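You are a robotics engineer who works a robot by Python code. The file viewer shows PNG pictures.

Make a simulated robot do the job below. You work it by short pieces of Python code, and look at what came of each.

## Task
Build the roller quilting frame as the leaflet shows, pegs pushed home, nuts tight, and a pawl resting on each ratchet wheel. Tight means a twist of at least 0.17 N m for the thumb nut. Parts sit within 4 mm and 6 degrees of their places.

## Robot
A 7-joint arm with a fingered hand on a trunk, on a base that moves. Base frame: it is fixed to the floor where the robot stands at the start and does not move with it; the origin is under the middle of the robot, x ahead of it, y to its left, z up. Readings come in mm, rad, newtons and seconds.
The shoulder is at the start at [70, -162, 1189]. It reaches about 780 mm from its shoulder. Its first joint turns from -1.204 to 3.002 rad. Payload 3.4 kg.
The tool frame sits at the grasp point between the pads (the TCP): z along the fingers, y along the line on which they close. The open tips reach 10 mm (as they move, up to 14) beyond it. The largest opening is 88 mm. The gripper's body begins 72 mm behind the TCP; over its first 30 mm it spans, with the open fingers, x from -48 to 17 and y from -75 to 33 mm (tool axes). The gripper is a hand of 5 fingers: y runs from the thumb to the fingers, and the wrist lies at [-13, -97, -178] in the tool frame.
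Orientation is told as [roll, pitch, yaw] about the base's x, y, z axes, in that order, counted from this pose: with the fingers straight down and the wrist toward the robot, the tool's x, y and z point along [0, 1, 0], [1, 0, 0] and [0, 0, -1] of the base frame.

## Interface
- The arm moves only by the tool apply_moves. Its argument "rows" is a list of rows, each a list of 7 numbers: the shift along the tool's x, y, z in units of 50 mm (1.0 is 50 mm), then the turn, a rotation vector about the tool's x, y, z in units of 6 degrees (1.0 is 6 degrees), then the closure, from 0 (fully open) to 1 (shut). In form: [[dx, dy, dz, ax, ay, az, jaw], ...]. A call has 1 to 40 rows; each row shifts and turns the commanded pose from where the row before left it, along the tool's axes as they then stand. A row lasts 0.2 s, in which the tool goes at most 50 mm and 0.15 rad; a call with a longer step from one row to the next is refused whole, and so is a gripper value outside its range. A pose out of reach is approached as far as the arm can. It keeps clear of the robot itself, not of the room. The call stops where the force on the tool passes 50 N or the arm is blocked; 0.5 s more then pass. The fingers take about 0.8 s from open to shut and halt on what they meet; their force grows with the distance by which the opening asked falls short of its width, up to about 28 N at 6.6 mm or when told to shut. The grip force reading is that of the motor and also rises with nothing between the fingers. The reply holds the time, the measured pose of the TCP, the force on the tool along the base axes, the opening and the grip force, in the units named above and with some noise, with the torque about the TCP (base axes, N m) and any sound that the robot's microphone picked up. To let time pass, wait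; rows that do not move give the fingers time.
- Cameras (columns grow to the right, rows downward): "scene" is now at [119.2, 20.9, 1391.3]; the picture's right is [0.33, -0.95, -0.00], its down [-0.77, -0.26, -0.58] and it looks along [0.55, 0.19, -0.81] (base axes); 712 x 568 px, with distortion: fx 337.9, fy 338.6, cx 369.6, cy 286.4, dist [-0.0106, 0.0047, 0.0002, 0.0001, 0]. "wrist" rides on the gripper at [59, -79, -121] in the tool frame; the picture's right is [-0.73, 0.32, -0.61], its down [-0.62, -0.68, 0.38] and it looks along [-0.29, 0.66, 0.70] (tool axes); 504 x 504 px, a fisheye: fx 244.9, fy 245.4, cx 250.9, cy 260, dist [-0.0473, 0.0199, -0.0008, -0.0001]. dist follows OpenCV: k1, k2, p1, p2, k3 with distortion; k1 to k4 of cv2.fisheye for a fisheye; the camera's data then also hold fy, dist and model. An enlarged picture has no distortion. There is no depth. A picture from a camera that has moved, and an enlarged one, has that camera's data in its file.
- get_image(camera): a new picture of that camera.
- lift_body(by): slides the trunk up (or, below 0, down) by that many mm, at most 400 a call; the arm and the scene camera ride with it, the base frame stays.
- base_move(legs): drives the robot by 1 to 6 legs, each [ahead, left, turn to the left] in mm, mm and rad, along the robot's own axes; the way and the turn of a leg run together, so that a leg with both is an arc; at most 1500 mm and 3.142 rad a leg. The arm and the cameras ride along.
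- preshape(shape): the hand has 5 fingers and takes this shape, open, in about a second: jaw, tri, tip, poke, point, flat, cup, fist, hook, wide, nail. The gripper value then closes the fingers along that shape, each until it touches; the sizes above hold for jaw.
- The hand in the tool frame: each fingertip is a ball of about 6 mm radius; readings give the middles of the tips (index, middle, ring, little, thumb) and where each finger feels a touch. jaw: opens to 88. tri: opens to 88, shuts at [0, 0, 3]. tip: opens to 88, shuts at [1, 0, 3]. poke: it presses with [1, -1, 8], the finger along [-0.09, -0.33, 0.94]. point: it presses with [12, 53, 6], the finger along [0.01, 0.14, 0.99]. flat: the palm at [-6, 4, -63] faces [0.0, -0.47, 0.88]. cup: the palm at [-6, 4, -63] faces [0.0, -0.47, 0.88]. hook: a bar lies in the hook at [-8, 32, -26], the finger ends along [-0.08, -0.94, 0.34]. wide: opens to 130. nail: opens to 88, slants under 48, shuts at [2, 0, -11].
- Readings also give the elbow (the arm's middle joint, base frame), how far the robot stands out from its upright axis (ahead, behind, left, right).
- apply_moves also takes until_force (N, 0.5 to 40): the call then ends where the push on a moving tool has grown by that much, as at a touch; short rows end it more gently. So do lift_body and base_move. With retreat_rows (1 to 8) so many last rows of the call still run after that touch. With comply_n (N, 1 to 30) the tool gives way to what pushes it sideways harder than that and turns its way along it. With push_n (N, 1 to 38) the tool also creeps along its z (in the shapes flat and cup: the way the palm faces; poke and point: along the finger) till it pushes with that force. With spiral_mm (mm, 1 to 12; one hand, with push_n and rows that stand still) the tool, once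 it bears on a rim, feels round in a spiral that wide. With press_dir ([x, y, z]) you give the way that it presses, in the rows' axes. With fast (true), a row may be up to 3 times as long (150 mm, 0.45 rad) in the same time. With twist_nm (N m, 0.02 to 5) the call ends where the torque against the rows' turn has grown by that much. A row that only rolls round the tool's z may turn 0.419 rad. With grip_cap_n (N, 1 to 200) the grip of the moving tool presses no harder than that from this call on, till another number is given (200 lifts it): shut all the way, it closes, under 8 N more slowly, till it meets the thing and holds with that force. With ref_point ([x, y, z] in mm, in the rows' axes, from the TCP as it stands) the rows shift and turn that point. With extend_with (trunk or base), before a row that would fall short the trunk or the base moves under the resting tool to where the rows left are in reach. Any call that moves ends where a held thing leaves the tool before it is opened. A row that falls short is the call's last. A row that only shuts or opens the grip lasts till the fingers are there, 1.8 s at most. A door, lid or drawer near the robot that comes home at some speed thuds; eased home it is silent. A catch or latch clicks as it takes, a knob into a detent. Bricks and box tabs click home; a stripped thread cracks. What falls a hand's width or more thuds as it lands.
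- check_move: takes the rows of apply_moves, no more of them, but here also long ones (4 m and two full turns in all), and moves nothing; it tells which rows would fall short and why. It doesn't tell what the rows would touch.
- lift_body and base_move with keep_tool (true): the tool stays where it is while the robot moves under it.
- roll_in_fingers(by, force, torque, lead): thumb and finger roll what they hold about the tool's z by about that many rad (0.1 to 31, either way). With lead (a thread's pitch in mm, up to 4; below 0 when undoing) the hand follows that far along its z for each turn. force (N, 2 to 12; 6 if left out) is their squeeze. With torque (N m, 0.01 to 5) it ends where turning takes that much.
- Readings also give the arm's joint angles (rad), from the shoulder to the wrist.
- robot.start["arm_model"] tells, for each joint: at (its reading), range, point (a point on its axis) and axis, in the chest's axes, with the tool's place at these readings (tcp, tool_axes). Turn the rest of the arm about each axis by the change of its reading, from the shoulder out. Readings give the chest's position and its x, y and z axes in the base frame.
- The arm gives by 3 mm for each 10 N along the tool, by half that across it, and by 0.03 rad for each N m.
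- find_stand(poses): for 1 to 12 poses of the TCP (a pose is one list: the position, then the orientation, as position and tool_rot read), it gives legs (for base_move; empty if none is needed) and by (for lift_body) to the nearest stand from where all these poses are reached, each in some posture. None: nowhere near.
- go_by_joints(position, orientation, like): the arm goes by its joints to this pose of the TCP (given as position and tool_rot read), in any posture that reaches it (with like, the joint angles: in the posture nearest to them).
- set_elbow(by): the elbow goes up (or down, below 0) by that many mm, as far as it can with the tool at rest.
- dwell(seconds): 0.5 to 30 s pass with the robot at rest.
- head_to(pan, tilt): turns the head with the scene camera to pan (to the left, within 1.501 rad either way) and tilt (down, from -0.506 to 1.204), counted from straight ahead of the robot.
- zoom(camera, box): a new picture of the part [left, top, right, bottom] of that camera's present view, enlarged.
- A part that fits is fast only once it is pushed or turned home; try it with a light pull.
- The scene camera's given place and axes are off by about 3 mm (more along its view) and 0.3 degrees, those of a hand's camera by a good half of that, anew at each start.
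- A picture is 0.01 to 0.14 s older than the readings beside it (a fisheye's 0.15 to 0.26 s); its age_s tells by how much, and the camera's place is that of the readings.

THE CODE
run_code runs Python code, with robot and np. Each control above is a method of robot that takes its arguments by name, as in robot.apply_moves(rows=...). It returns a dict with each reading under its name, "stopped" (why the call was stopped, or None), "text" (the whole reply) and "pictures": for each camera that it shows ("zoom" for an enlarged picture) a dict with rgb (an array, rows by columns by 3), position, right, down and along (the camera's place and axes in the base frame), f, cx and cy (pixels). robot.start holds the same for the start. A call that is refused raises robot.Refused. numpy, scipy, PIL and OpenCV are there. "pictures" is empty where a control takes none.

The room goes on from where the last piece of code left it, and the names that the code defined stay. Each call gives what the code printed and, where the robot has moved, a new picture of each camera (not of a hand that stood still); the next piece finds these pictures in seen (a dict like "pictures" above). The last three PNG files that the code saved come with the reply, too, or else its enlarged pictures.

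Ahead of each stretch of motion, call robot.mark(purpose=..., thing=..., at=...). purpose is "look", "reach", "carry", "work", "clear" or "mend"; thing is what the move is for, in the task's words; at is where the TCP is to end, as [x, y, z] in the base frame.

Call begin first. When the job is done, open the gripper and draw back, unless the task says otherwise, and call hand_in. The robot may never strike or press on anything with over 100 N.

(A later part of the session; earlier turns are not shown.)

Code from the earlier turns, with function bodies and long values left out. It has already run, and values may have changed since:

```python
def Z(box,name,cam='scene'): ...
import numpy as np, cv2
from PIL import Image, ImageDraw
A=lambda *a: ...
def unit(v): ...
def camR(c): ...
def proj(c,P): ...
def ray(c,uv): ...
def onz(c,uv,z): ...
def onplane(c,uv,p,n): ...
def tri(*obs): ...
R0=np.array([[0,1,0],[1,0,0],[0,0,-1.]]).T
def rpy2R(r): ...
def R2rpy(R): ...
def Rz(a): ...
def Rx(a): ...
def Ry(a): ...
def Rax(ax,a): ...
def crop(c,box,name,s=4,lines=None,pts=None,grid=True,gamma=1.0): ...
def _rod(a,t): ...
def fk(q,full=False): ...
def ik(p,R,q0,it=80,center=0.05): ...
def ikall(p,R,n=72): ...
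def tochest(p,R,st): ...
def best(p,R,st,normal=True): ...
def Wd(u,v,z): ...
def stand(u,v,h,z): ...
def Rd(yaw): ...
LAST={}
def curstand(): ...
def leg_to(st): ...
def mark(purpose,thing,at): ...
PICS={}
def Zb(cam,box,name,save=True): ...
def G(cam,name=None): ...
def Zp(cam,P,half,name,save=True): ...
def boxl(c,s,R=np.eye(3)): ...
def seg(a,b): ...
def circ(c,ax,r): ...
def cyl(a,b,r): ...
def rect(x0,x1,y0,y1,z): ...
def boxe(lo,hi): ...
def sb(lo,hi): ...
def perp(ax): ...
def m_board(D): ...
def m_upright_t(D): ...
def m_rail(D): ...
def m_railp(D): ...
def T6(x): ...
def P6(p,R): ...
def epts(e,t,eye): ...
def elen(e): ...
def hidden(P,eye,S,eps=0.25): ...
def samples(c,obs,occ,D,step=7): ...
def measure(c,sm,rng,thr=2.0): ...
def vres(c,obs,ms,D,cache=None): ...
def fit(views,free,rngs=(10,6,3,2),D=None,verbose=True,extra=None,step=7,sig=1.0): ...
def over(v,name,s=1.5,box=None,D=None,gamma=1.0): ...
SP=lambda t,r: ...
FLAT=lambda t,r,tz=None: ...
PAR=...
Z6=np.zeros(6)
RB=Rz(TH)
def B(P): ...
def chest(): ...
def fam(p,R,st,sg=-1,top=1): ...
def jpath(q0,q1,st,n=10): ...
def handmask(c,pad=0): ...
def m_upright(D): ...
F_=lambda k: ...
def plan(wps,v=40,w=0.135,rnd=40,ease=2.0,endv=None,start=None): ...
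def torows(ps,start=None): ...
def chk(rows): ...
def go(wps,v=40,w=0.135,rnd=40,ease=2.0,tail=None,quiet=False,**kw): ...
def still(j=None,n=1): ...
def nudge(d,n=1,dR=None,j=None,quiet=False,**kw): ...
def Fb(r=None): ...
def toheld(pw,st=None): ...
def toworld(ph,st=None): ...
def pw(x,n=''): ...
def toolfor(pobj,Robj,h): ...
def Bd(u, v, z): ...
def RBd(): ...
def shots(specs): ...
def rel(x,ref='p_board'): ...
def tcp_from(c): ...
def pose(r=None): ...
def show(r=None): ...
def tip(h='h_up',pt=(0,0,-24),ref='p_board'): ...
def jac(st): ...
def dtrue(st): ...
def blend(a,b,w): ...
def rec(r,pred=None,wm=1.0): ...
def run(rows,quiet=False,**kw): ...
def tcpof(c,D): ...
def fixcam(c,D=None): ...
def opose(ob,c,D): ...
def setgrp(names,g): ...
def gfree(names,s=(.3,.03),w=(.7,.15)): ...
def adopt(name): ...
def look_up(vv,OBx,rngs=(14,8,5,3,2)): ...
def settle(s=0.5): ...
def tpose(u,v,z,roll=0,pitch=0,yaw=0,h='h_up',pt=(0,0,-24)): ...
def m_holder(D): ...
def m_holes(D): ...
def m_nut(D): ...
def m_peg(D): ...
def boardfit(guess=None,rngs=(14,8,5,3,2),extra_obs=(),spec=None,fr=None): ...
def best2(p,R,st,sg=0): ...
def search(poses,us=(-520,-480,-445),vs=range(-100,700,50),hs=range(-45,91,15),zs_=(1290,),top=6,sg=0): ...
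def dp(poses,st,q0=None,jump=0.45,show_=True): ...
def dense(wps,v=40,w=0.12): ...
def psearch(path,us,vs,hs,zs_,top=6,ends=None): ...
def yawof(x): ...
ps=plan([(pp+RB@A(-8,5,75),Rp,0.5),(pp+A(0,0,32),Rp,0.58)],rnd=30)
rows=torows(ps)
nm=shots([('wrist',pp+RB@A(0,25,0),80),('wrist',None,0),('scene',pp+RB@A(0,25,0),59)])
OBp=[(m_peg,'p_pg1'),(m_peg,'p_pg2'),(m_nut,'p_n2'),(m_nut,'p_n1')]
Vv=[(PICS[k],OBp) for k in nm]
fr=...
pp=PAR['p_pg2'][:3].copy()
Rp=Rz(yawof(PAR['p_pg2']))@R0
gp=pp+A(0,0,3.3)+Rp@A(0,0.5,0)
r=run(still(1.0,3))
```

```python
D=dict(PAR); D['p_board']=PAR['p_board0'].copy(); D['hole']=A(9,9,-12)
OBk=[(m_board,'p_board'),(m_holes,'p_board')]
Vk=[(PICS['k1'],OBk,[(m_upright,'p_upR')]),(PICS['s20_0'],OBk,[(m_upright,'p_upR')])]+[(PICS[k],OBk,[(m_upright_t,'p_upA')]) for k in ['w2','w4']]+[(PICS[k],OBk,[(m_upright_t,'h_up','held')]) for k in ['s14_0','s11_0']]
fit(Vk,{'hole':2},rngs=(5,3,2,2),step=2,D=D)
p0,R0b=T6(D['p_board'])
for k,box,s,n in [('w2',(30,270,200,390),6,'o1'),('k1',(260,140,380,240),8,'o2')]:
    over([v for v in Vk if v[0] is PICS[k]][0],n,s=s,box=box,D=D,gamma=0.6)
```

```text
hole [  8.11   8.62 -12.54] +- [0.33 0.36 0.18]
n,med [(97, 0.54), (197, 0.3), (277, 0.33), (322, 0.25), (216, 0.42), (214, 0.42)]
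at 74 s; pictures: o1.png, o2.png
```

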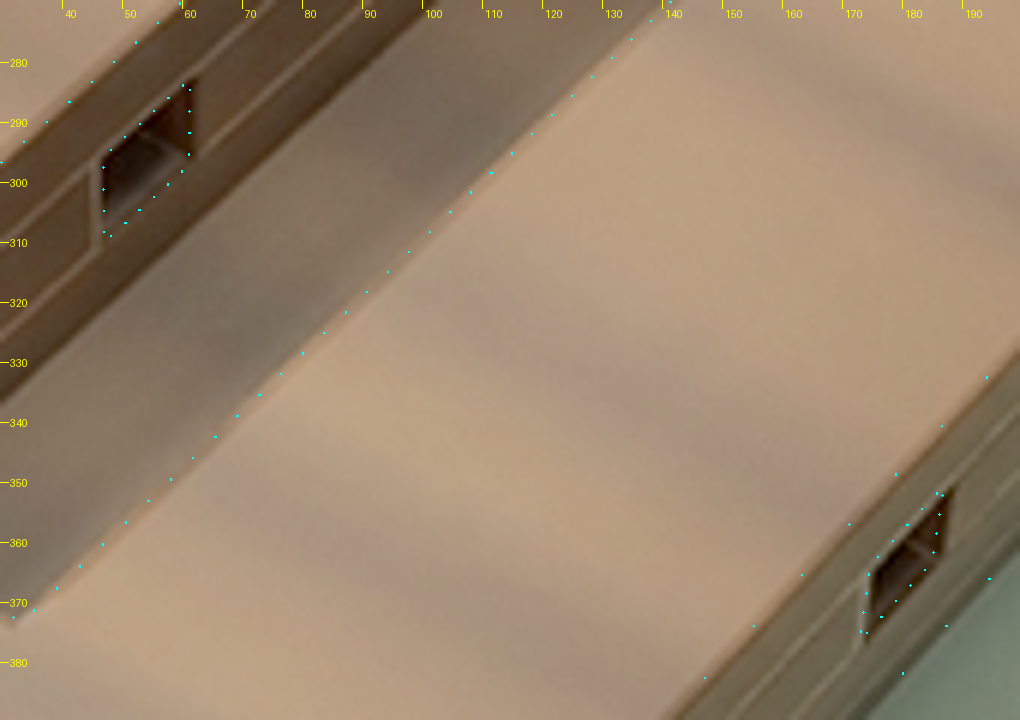

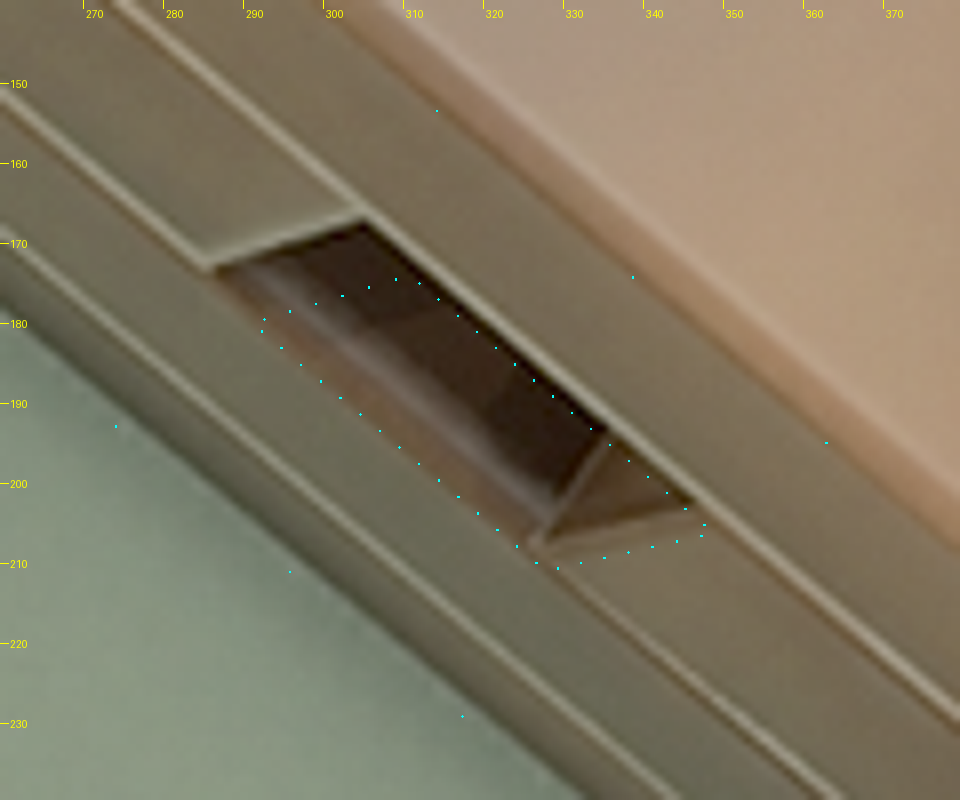

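```python
PAR['hole']=A(9,9,-12); PAR['h_peg']=toheld(PAR['p_pg2'])
PL=PAR['peg'][1]/2+PAR['peg'][3]
def pegpose(side,gap,du=0,dz=0,h='h_peg'):
    Ro=RBd() if side<0 else RBd()@Rz(np.pi)
    return toolfor(Bd(du,side*(160+gap+PL),-12+dz),Ro,PAR[h])
pt,Rt=pegpose(-1,9); print(B(pt))
mark('carry','peg',pegpose(-1,-58.7)[0]); p,R=pose()
ps=plan([(p+A(0,0,70),None,1),(Wd(-100,330,985),None,1),(Wd(-45,-150,985),Rt,1),(pt,Rt,1)],v=45,rnd=[40,70,45])
rows=torows(ps); print(len(rows),chk(rows)); print(np.array([B(x[0]) for x in ps]).round(0).tolist())
```

```text
[ -36.96 -153.3   847.85]
21 every row is in reach
fingertips at the last pose, as now bent (base frame): [[601.0, -75.0, 845.0], [588.0, -85.0, 896.0], [588.0, -99.0, 901.0], [590.0, -109.0, 906.0], [577.0, -80.0, 845.0]]
[[-120.0, 471.0, 853.0], [-119.0, 470.0, 887.0], [-116.0, 447.0, 923.0], [-111.0, 408.0, 944.0], [-105.0, 368.0, 964.0], [-100.0, 327.0, 977.0], [-95.0, 283.0, 984.0], [-90.0, 239.0, 985.0], [-85.0, 195.0, 985.0], [-80.0, 151.0, 985.0], [-74.0, 107.0, 985.0], [-69.0, 63.0, 985.0], [-64.0, 19.0, 985.0], [-59.0, -25.0, 985.0], [-54.0, -69.0, 985.0], [-49.0, -113.0, 985.0], [-44.0, -147.0, 961.0], [-41.0, -152.0, 917.0], [-39.0, -153.0, 880.0], [-37.0, -153.0, 857.0], [-37.0, -153.0, 848.0]]
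at 74 s; pictures: scene, wrist
```

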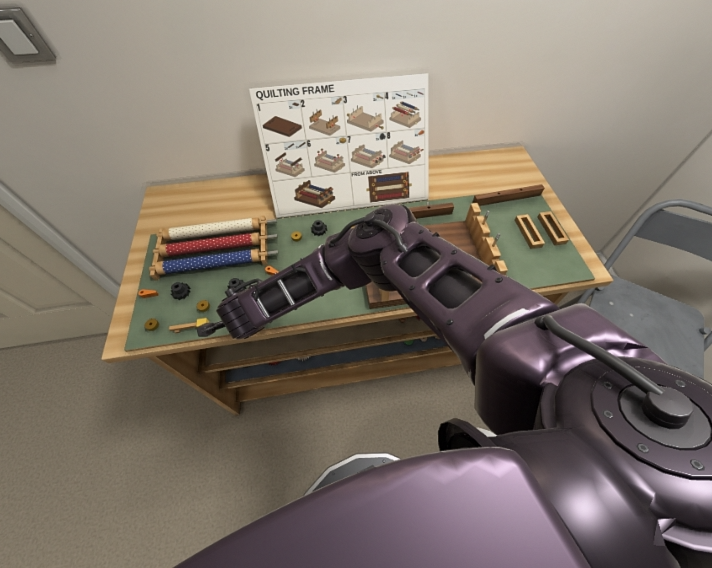

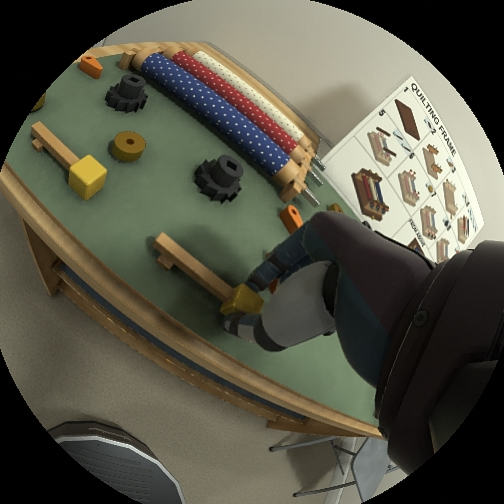

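```python
r=run(rows+still(1,2)); print(r['fingertips'])
FIX=[(m_board,'p_board'),(m_holes,'p_board'),(m_upright,'r_upL','p_board'),(m_upright,'r_upR','p_board')]
def pegtip(h='h_peg'): return tip(h,pt=(0,PL,0))
def look_peg(side,rngs=(12,8,5,3,2),fr=None):
    P=toworld(PAR['h_peg']); c=P[:3]+T6(P)[1]@A(0,38,0)
    nm=shots([('wrist',c,75),('wrist',None,0),('scene',c,59),('scene',Bd(0,0,0),105)])
    Vv=[(PICS[k],[(m_peg,'h_peg','held')]+FIX) for k in nm]
    f={'h_peg':SP(1.5,3),**gfree(nm)}; f.update(fr or {})
    fit(Vv,f,rngs=rngs,step=5); adopt(nm[0]); print(pegtip()); over(Vv[0],'o1'); over(Vv[2],'o2'); return Vv
Vv=look_peg(-1,fr={'p_board':FLAT(.5,.2,0),'r_upL':SP(.5,.5),'r_upR':SP(.5,.5)})
```

```text
t 79.5 B [ -38.31 -152.49  847.72] rpy [-0.09  0.05 -0.25] (read-true [-0.28  0.5  -0.42] ) F [ 0.36 -0.1  -0.13] T [-0.   -0.02  0.02] w 10.0 g 20.1 q [ 0.85  1.17 -1.66  0.74  2.65 -0.31 -0.87] stop: None
    {'touch': [[0.4, 10.3, 2.9], None, None, None, [0.1, -7.9, 3.2]]}
[[-0.4, 11.7, 2.5], [-7.1, -1.7, -50.5], [-21.0, -4.0, -54.9], [-31.7, -5.6, -59.5], [-0.2, -12.0, 1.9]]
h_peg [ 0.04  0.61  4.21 -2.25 -2.23  0.03] +- [0.11 0.28 0.44 0.01 0.02 0.02]
g_25w [ 0.18 -0.49 -0.74] [-0.18 -0.16  0.09] +- [0.38 0.34 0.35] [0.11 0.11 0.09]
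g_25s [0.08 0.15 0.04] [ 0.03 -0.    0.01] +- [0.27 0.27 0.26] [0.02 0.02 0.03]
p_board [-35.94  83.86 854.43] rpy [ 0.    0.   -0.08] +- [0.32 0.32 0.  ] [0.   0.   0.06]
r_upL [ -0.12 125.24  -0.12  -0.    -0.    -0.  ] +- [0.41 0.27 0.44 0.   0.01 0.  ]
r_upR [   0.32 -125.      0.24   -0.     -0.     -0.  ] +- [0.21 0.14 0.22 0.   0.   0.  ]
n,med [(222, 0.27), (428, 0.46), (526, 0.19), (676, 0.19)]
(array([  -2.03, -168.77,  -12.08]), array([-0.35, -1.9 ,  0.57]))
at 80 s; pictures: scene, wrist, o1.png, o2.png
```

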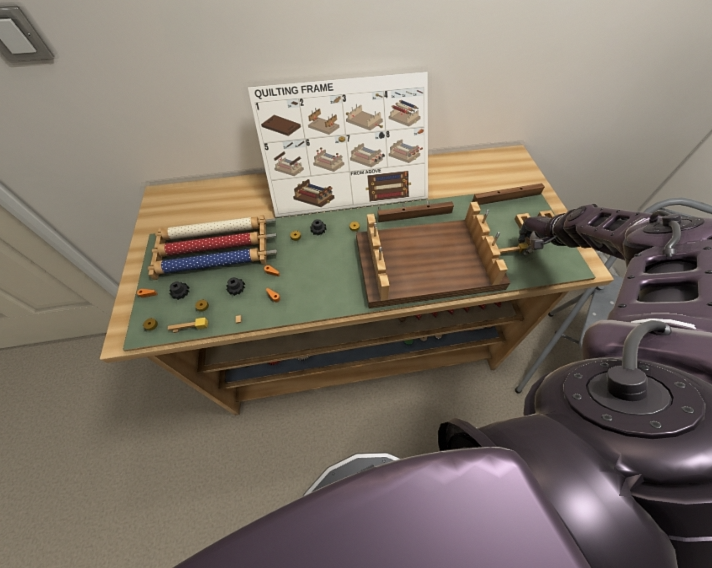

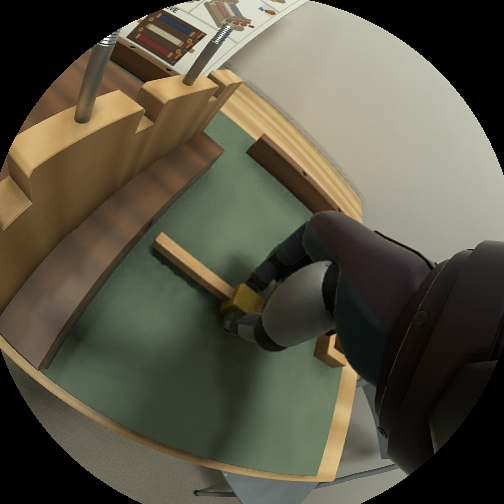

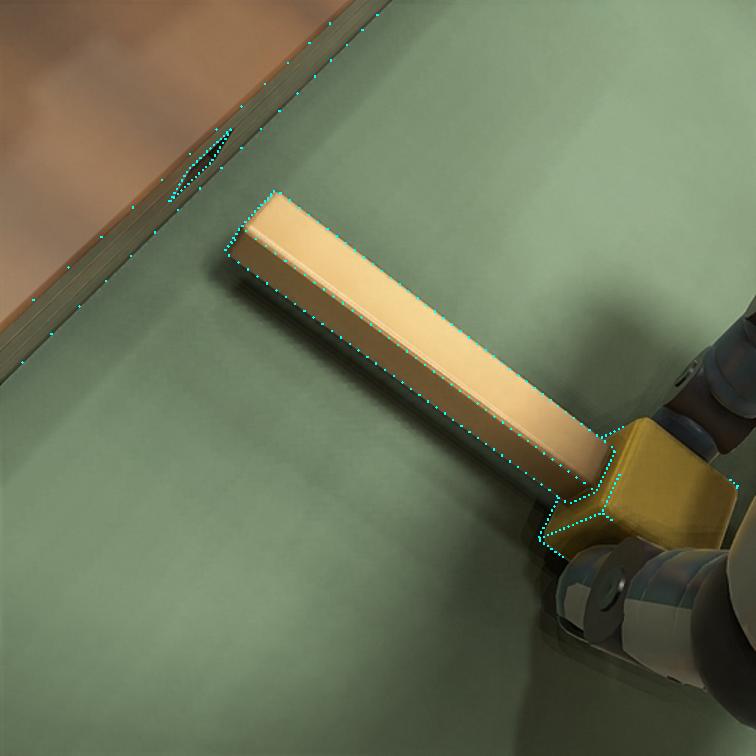

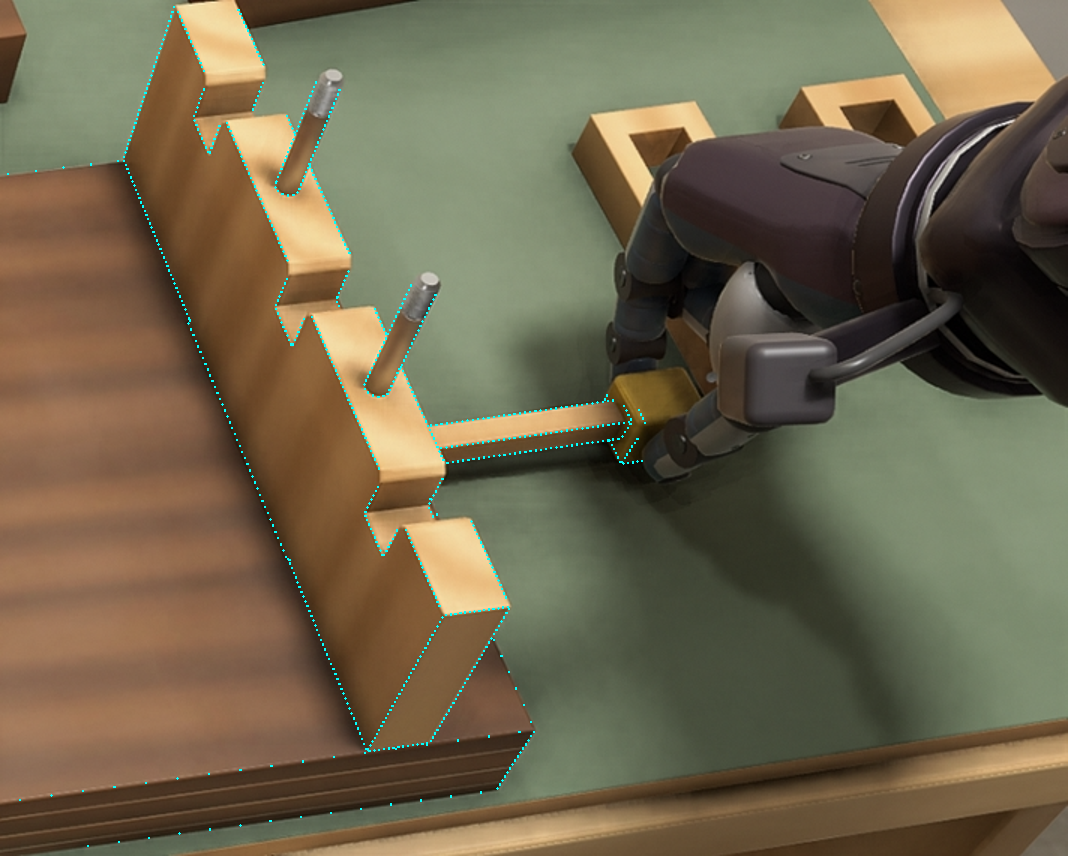

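```python
pt,Rt=pegpose(-1,2)
go([(pt,Rt,1)],v=5,w=0.03,tail=still(1,2)); Vv=look_peg(-1,rngs=(6,4,3,2))
```

```text
t 80.8 B [ -36.79 -146.34  846.74] rpy [ 0.05  1.84 -0.73] (read-true [-0.4   0.39  0.46] ) F [ 0.11 -0.2  -0.22] T [-0.   -0.02 -0.02] w 10.0 g 20.1 q [ 0.86  1.16 -1.65  0.73  2.51 -0.33 -0.73] stop: None
    {'touch': [[0.5, 9.9, 2.9], None, None, None, [-0.1, -7.7, 2.4]]}
h_peg [ 0.25  0.25  3.71 -2.25 -2.24  0.04] +- [0.14 0.29 0.45 0.01 0.02 0.02]
g_26w [-0.04  0.13  0.54] [-0.06 -0.12 -0.02] +- [0.15 0.08 0.17] [0.09 0.1  0.07]
g_26s [0.07 0.16 0.02] [ 0.03 -0.    0.01] +- [0.22 0.23 0.23] [0.02 0.02 0.02]
n,med [(233, 0.19), (448, 0.33), (522, 0.18), (669, 0.18)]
(array([   0.17, -161.74,  -11.16]), array([-0.24, -0.6 , -0.47]))
at 81 s; pictures: scene, wrist, o1.png, o2.png
```

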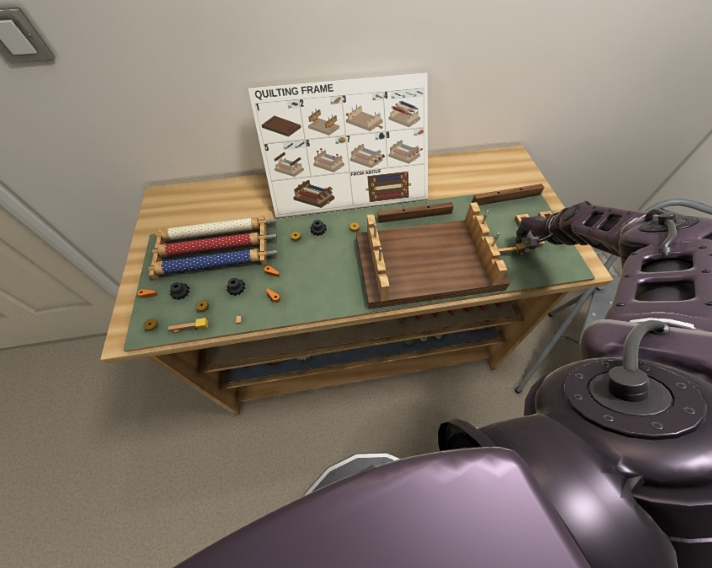

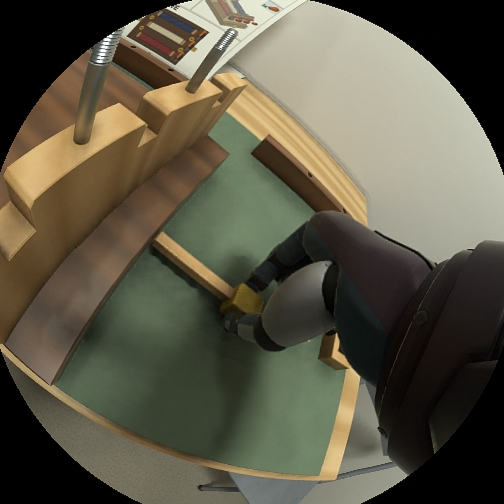

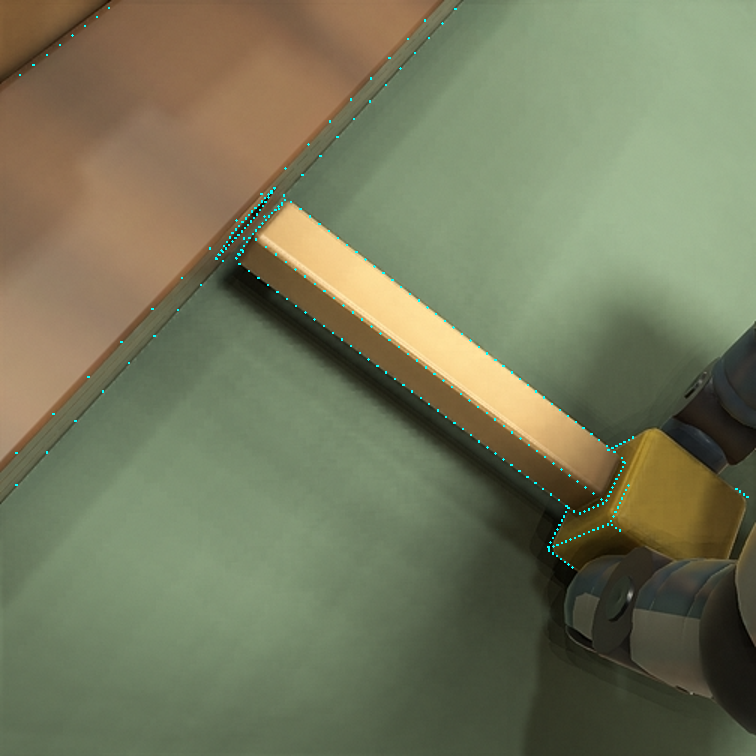

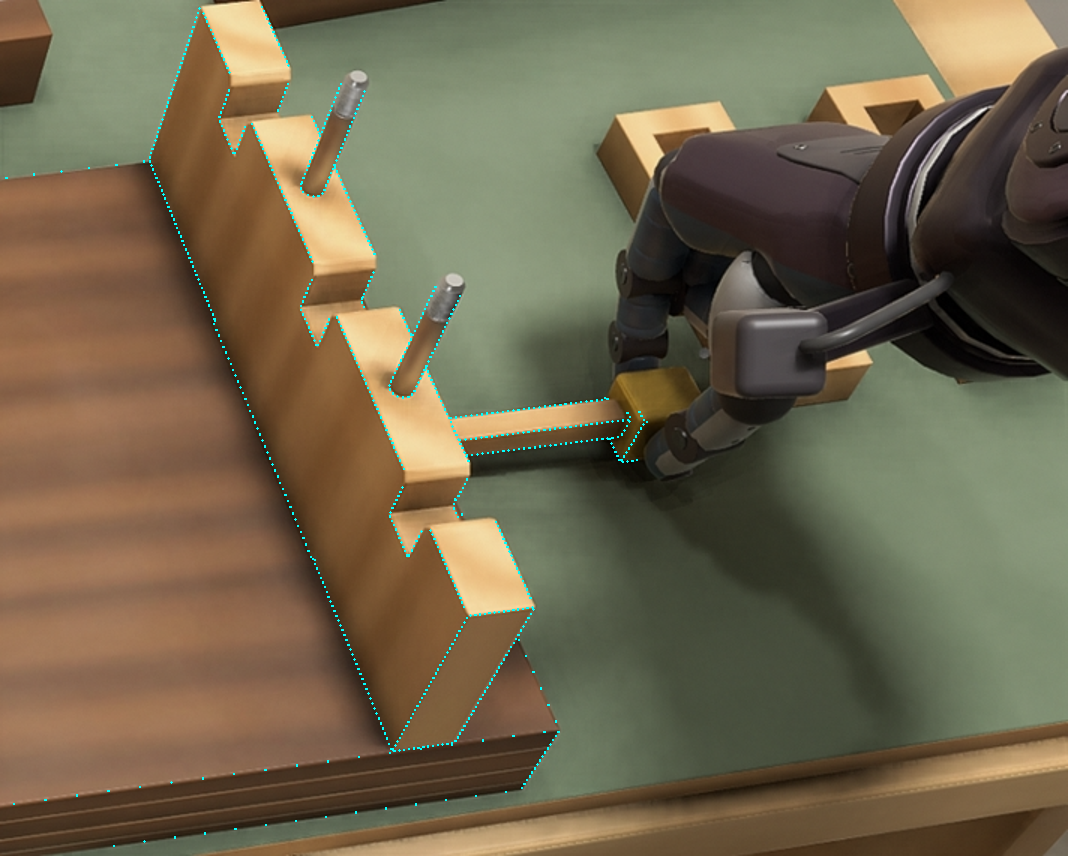

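```python
mark('work','peg',pegpose(-1,-58.7)[0])
ps=[(*pegpose(-1,g_,du=0.1,dz=0.1),1) for g_ in (1.6,0.8,-0.4,-2,-4,-7)]
r=run(torows(ps),until_force=2.5); print(pegtip())
```

```text
t 82.6 B [ -36.2  -137.59  846.25] rpy [ 0.22  2.37 -0.27] (read-true [ 0.94 -0.38 -0.65] ) F [-0.55 -0.19  0.6 ] T [-0.01  0.01  0.04] w 9.9 g 19.7 q [ 0.89  1.16 -1.69  0.76  2.47 -0.33 -0.68] stop: None
    {'touch': [[-0.3, 9.5, 3.1], None, None, None, [0.3, -8.1, 3.4]]}
(array([   0.15, -153.1 ,  -11.87]), array([0.02, 0.03, 0.  ]))
at 83 s; pictures: scene, wrist
```

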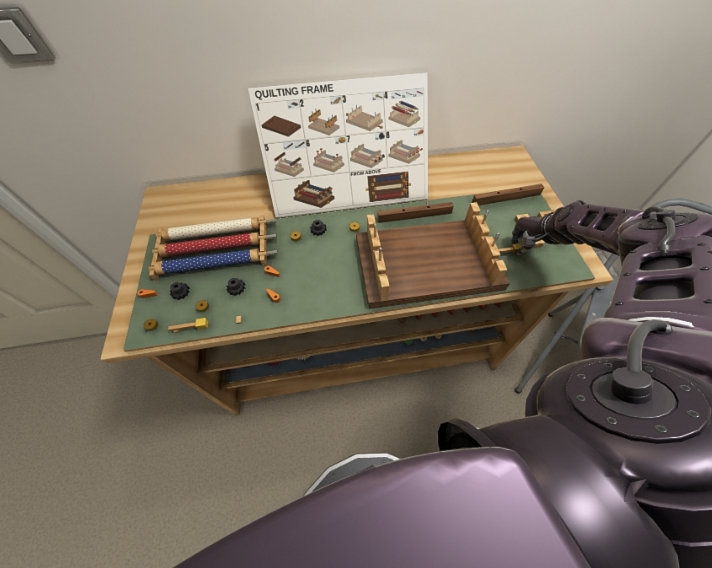

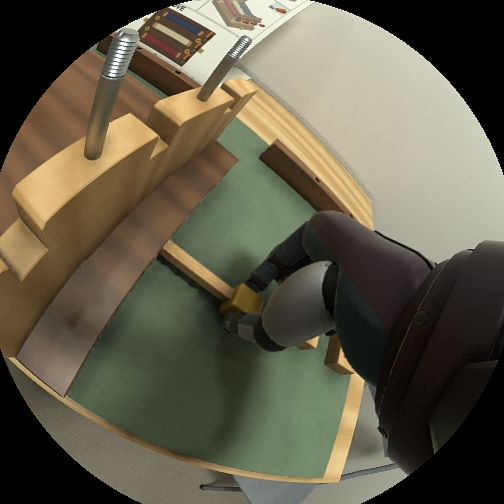

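```python
ps=[(*pegpose(-1,g_,du=0.1,dz=0.1),1) for g_ in (-11,-16,-21,-25,-28,-32,-37,-41,-44,-48,-52,-55,-58,-60,-62)]
r=run(torows(ps),until_force=4); print(pegtip())
Vv=look_peg(-1,rngs=(6,4,3,2),fr={'p_board':FLAT(1,.4,0)})
```

```text
t 85.4 B [-36.2  -96.03 845.91] rpy [ 0.47  2.59 -0.16] (read-true [ 0.14  0.28 -0.31] ) F [-0.3   1.91 -1.4 ] T [-0.01  0.02  0.01] w 10.0 g 20.0 q [ 1.12  1.18 -2.04  0.99  2.24 -0.16 -0.28] stop: stopped in row 12: the force on the tool changed by as much as was asked; the commanded pose now lies on the row's line, as far along as the tool got
    {'touch': [[-0.1, 9.5, 2.6], None, None, None, [-0.2, -8.8, 2.8]], 'stopped in row 12': "the force on the tool changed by as much as was asked; the commanded pose now lies on the row's line, as far along as the tool got"}
(array([  -0.04, -111.53,  -11.92]), array([0.27, 0.25, 0.1 ]))
h_peg [ 0.4   0.1   4.03 -2.24 -2.23  0.02] +- [0.46 0.74 1.17 0.03 0.03 0.04]
g_27w [-0.36  0.31  1.02] [-0.21 -0.02 -0.02] +- [0.39 0.38 0.2 ] [0.07 0.11 0.07]
g_27s [ 0.08 -0.01 -0.06] [ 0.01 -0.    0.  ] +- [0.27 0.28 0.23] [0.02 0.02 0.03]
p_board [-36.19  83.45 854.43] rpy [ 0.    0.   -0.07] +- [0.36 0.37 0.  ] [0.   0.   0.04]
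n,med [(184, 0.45), (322, 0.32), (413, 0.24), (612, 0.21)]
(array([  -0.26, -110.6 ,  -11.72]), array([-0.16,  1.33,  0.07]))
at 85 s; pictures: scene, wrist, o1.png, o2.png
```

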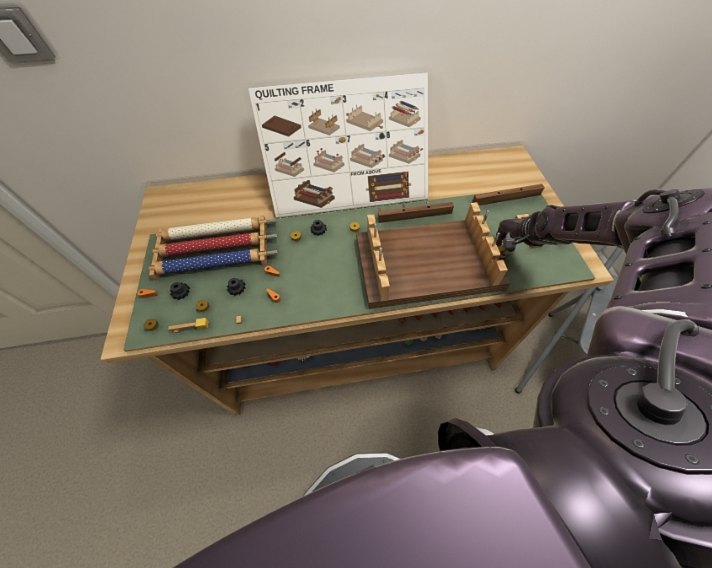

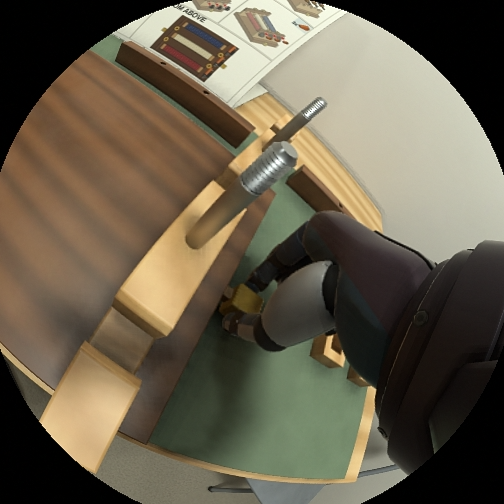

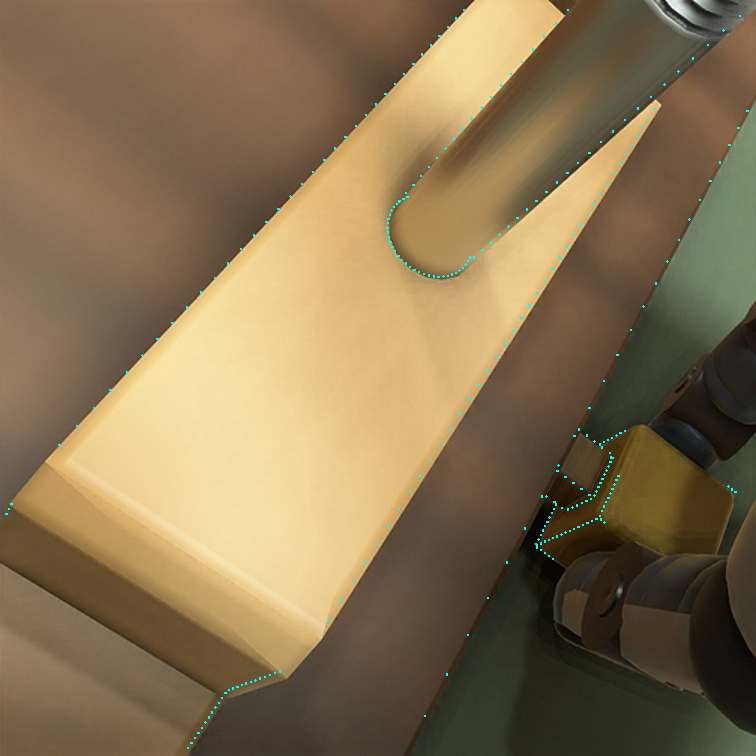

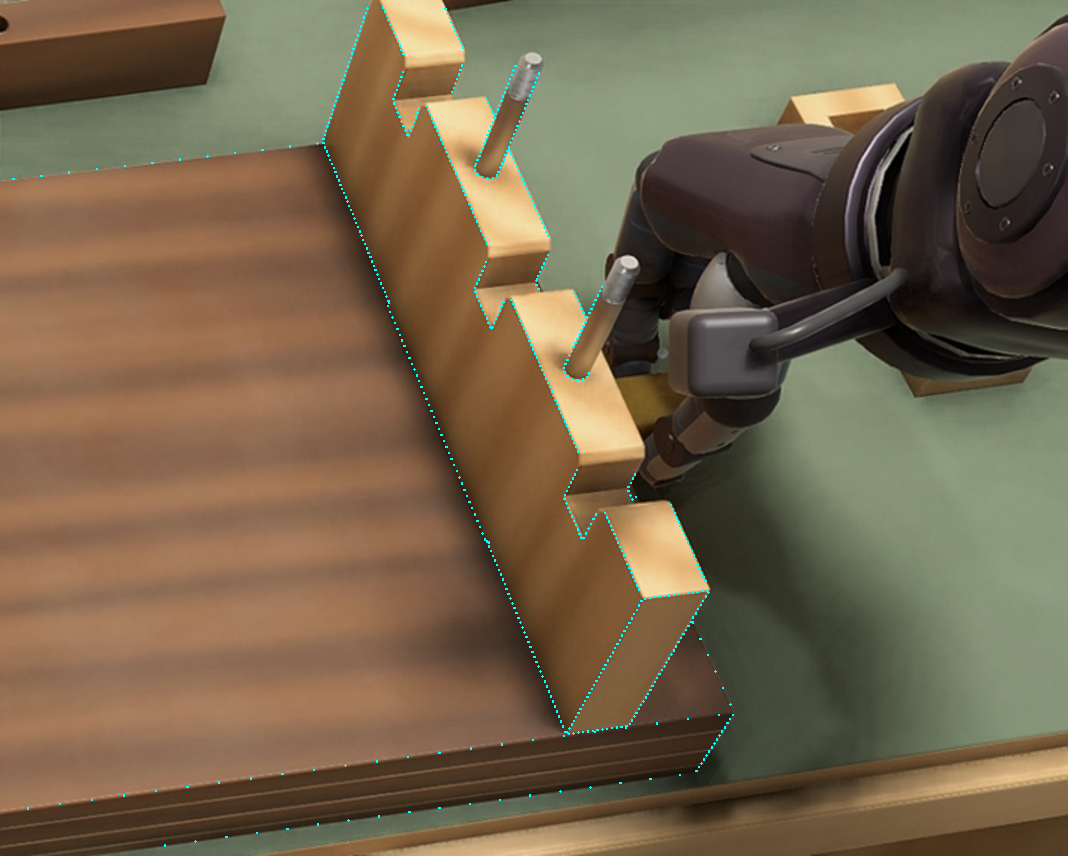

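```python
r=nudge((0,7,0),n=5,until_force=14); print(pegtip())
Vv=look_peg(-1,rngs=(12,8,4,3,2),fr={'p_board':FLAT(3,.6,0)})
```

```text
t 86.8 B [-36.46 -88.97 846.9 ] rpy [ 0.26  2.6  -0.2 ] (read-true [ 0.4  -2.07  0.  ] ) F [ 0.18 -1.06 -1.9 ] T [-0.04  0.01  0.  ] w 10.0 g 20.2 q [ 1.18  1.17 -2.13  1.02  2.2  -0.13 -0.21] stop: None
    {'touch': [[0.2, 10.5, 2.1], None, None, None, [-0.1, -7.7, 2.5]]}
(array([  -0.24, -103.92,  -11.74]), array([-0.15,  1.33,  0.06]))
h_peg [-0.07  0.17  3.8  -2.23 -2.22  0.02] +- [0.71 0.93 1.26 0.05 0.05 0.05]
g_28w [ 0.02  0.42 -0.34] [-0.05 -0.01 -0.01] +- [0.45 0.42 0.39] [0.11 0.14 0.12]
g_28s [-0.   -0.08 -0.03] [ 0.01  0.   -0.01] +- [0.28 0.28 0.23] [0.03 0.02 0.03]
p_board [-36.39  83.36 854.43] rpy [ 0.    0.   -0.07] +- [0.39 0.4  0.  ] [0.   0.   0.04]
n,med [(36, 0.28), (154, 0.3), (398, 0.22), (597, 0.21)]
(array([   0.14, -103.9 ,  -11.36]), array([0.27, 1.7 , 0.11]))
at 87 s; pictures: scene, wrist, o1.png, o2.png
```

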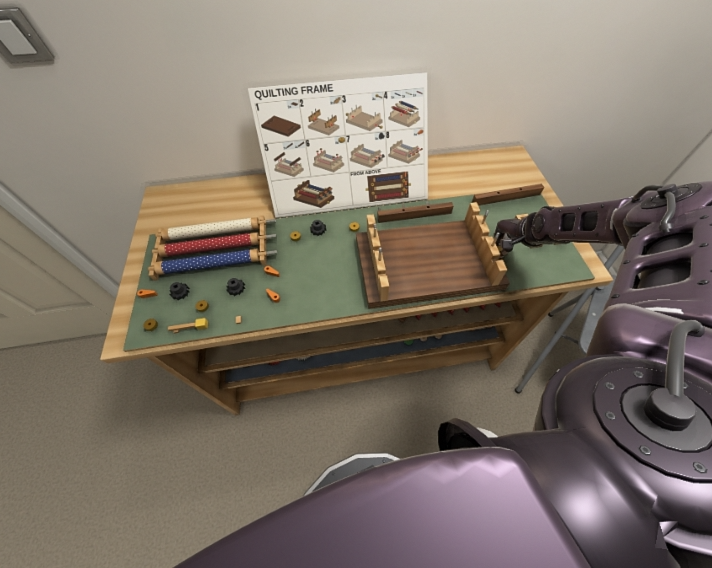

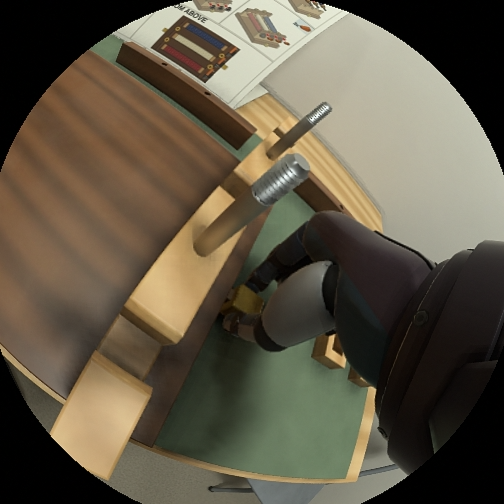

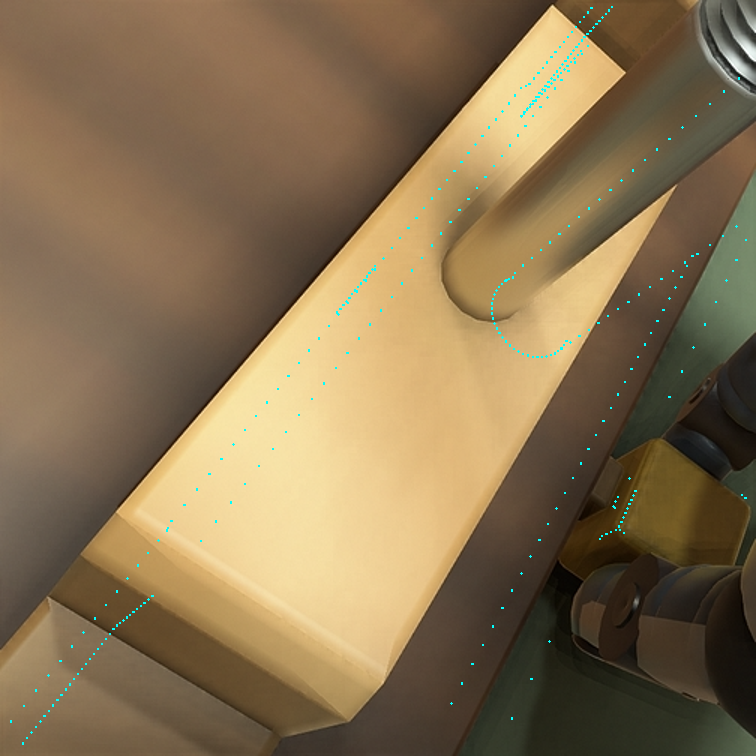

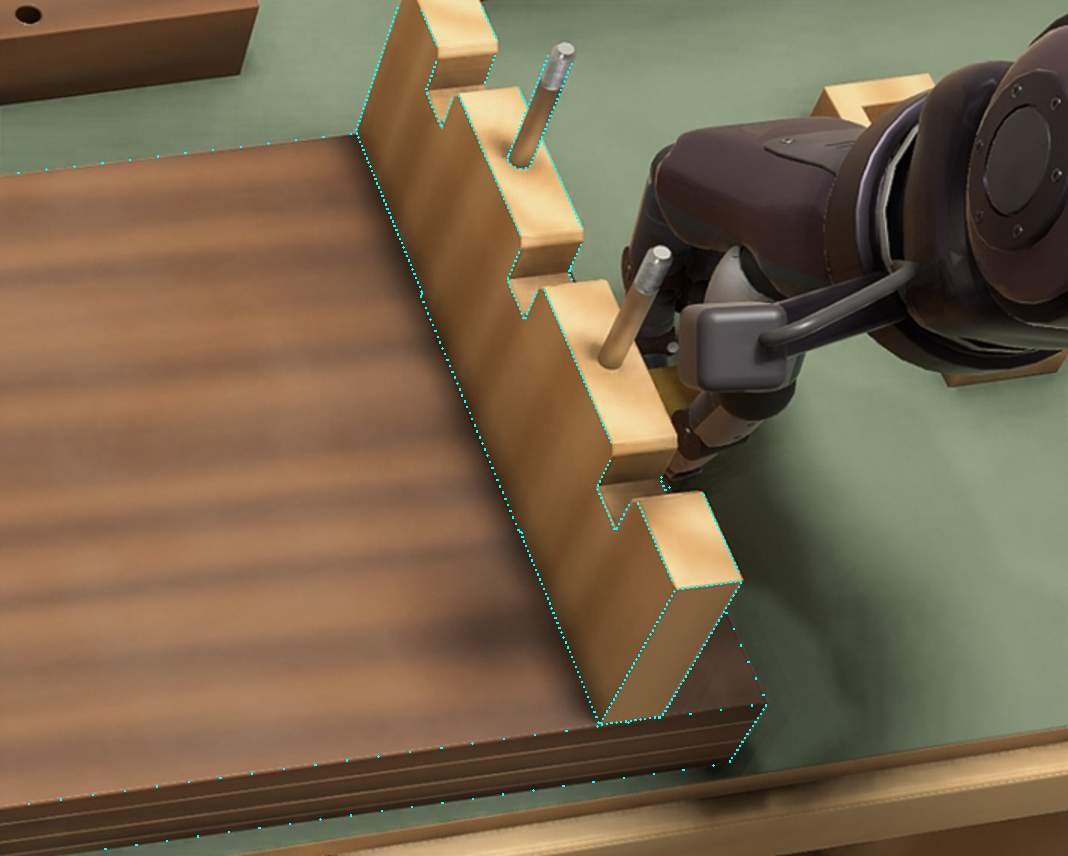

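```python
LAST['true']=(A(LAST['position']),pose()[1])
r=nudge((0,10,-0.5),n=7,until_force=6); print(pegtip()); print(r['text'][-200:] if 'sound' in r['text'] else '')
settle(); show()
Vv=look_peg(-1,rngs=(30,20,12,8,4,3,2),fr={'p_board':FLAT(3,.6,0)})
```

```text
t 88.6 B [-36.07 -81.25 846.43] rpy [ 0.21  2.59 -0.23] (read-true [ 0.14 -0.61  0.17] ) F [-0.6  -6.11 -1.4 ] T [-0.01 -0.02 -0.02] w 9.6 g 20.1 q [ 1.27  1.15 -2.28  1.06  2.17 -0.08 -0.11] stop: None
    {'touch': [[-0.6, 9.8, 3.5], None, None, None, [-1.5, -8.2, 2.5]]}
(array([  0.44, -96.59, -11.49]), array([0.26, 1.69, 0.09]))

t 89.1 B [-36.07 -81.25 846.43] rpy [ 0.21  2.59 -0.23] (read-true [ 0.14 -0.61  0.17] ) F [ 0.13 -6.33 -1.4 ] T [-0.04  0.01 -0.03] w 9.6 g 20.0 q [ 1.27  1.15 -2.28  1.06  2.17 -0.08 -0.11] stop: None
    {'touch': [[-0.7, 10.2, 3.1], None, None, None, [-0.8, -7.7, 2.9]]}
h_peg [-0.07 -0.32  4.17 -2.23 -2.22  0.02] +- [1.5  0.96 1.22 0.05 0.05 0.05]
g_29w [0.84 2.18 0.82] [-0.12  0.08 -0.02] +- [0.44 0.41 0.41] [0.1  0.14 0.09]
g_29s [-0.15 -0.41  0.08] [-0.03  0.01 -0.04] +- [0.28 0.28 0.23] [0.03 0.02 0.03]
p_board [-36.72  84.47 854.43] rpy [ 0.    0.   -0.04] +- [0.39 0.4  0.  ] [0.   0.   0.04]
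n,med [(50, 0.46), (185, 0.37), (379, 0.25), (585, 0.19)]
(array([  1.63, -95.74, -11.02]), array([ 0.26,  1.8 , -0.08]))
at 89 s; pictures: scene, wrist, o1.png, o2.png
```

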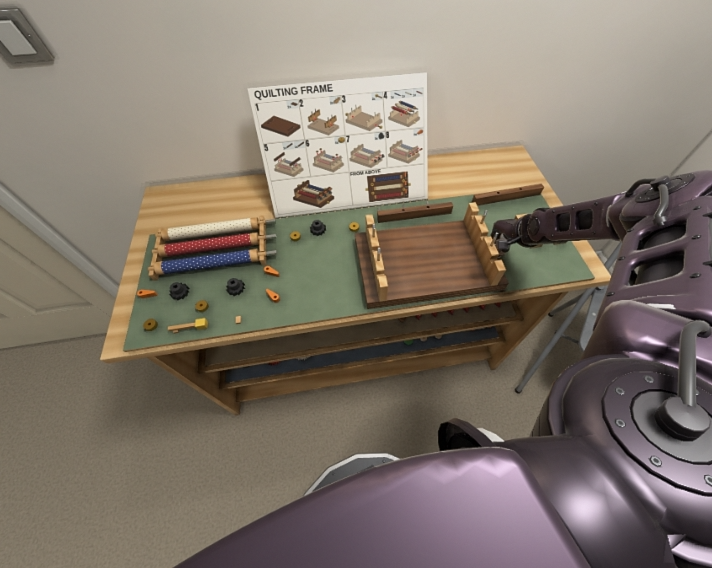

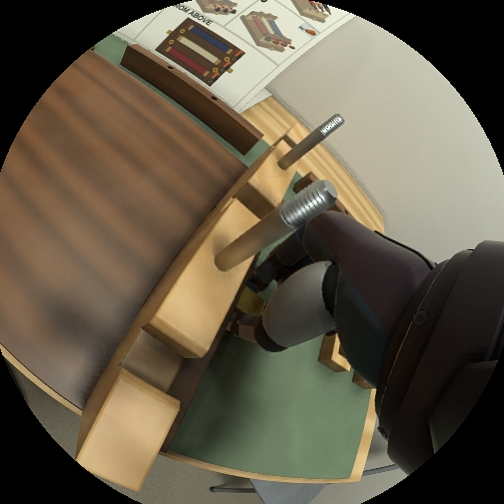

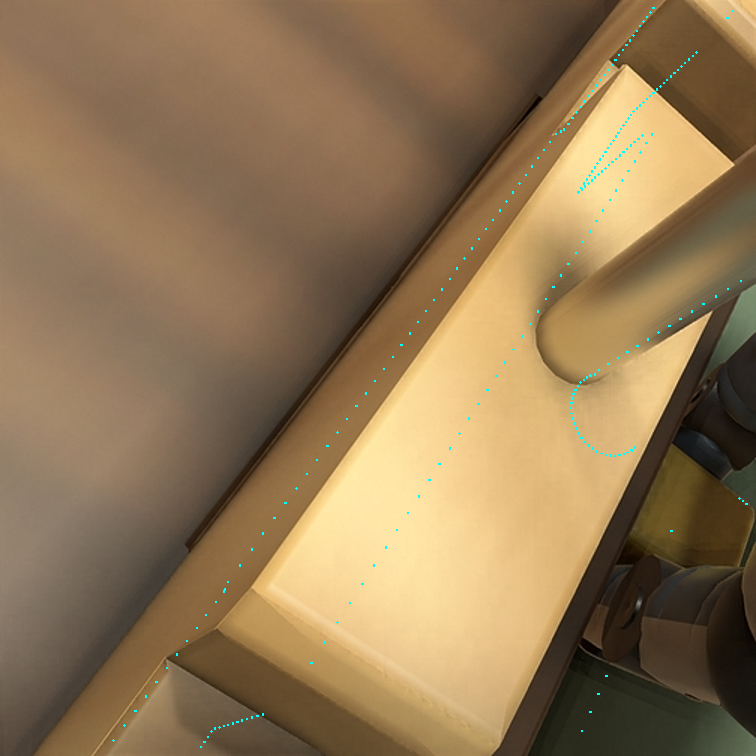

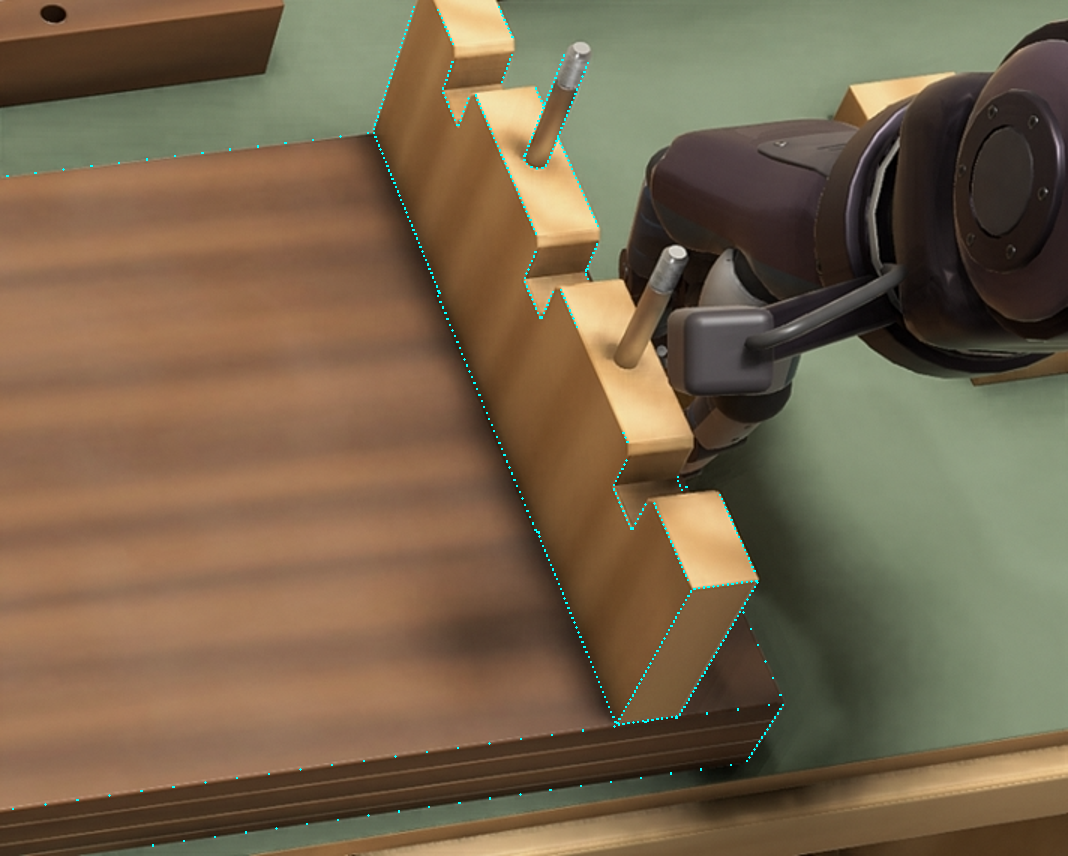

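```python
nm=['s29_%d'%i for i in range(4)]
PAR['g_29s']=np.zeros(6); PAR['g_29s'][:]=PAR['g_26s']
fit([(PICS[k],FIX) for k in nm[2:]],{'p_board':FLAT(3,.6,0)},rngs=(6,4,2),step=5)
PAR['h_peg']=A(0.2,0.25,3.9,-2.24,-2.23,0.03)
bestf=None
for dv in (-4,-2,0):
    D=dict(PAR); D['g_29w']=np.r_[RB@A(0,dv,0),0,0,0]
    MS=fit([(PICS[nm[1]],FIX)],{'g_29w':(SP(2,.2),Z6)},rngs=(8,5,3,2),step=4,D=D); 
    n=sum((np.abs(vres(PICS[nm[1]],FIX,[m],D))<0.7).sum() for m in MS[0]); print(dv,n)
    if bestf is None or n>bestf[0]: bestf=(n,D['g_29w'])
PAR['g_29w']=bestf[1]
Vv=[(PICS[k],[(m_peg,'h_peg','held')]+FIX) for k in nm]
fit(Vv[:2],{'g_29w':(SP(2,.2),Z6),'h_peg':SP(.7,.5),'r_upR':SP(.3,.3)},rngs=(6,4,2),step=4); adopt(nm[0]); print(pegtip()); show(); over(Vv[0],'o1'); over(Vv[1],'o2',s=2)
```

```text
p_board [-36.04  86.09 854.43] rpy [0. 0. 0.] +- [0.09 0.05 0.  ] [0.   0.   0.03]
n,med [(378, 0.26), (585, 0.19)]
g_29w [ 1.11 -2.72 -1.2 ] [ 0.05 -0.02  0.32] +- [0.22 0.17 0.37] [0.12 0.17 0.11]
n,med [(300, 0.61)]
-4 171
g_29w [ 0.7  -1.68 -0.71] [-0.06 -0.05 -0.16] +- [0.17 0.12 0.22] [0.09 0.13 0.06]
n,med [(467, 0.2)]
-2 418
g_29w [ 0.7  -1.68 -0.71] [-0.06 -0.05 -0.16] +- [0.17 0.12 0.22] [0.09 0.13 0.06]
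n,med [(467, 0.2)]
0 418
g_29w [ 0.77 -1.69 -0.84] [-0.01 -0.01 -0.1 ] +- [0.32 0.1  0.3 ] [0.13 0.16 0.11]
h_peg [ 0.2   0.03  4.06 -2.24 -2.23  0.03] +- [0.7  0.6  0.65 0.01 0.01 0.01]
r_upR [   0.35 -125.2     0.27   -0.     -0.     -0.  ] +- [0.28 0.08 0.26 0.   0.   0.  ]
n,med [(271, 0.26), (464, 0.49)]
(array([   0.32, -100.86,  -12.67]), array([ 0.19,  1.02, -0.09]))
t 89.1 B [-35.67 -83.07 845.59] rpy [ 0.2   2.58 -0.33] (read-true [-0.25  1.2   1.01] ) F [ 0.13 -6.33 -1.4 ] T [-0.04  0.01 -0.03] w 9.6 g 20.0 q [ 1.27  1.15 -2.28  1.06  2.17 -0.08 -0.11] stop: None
    {'touch': [[-0.7, 10.2, 3.1], None, None, None, [-0.8, -7.7, 2.9]]}
at 89 s; pictures: o1.png, o2.png
```

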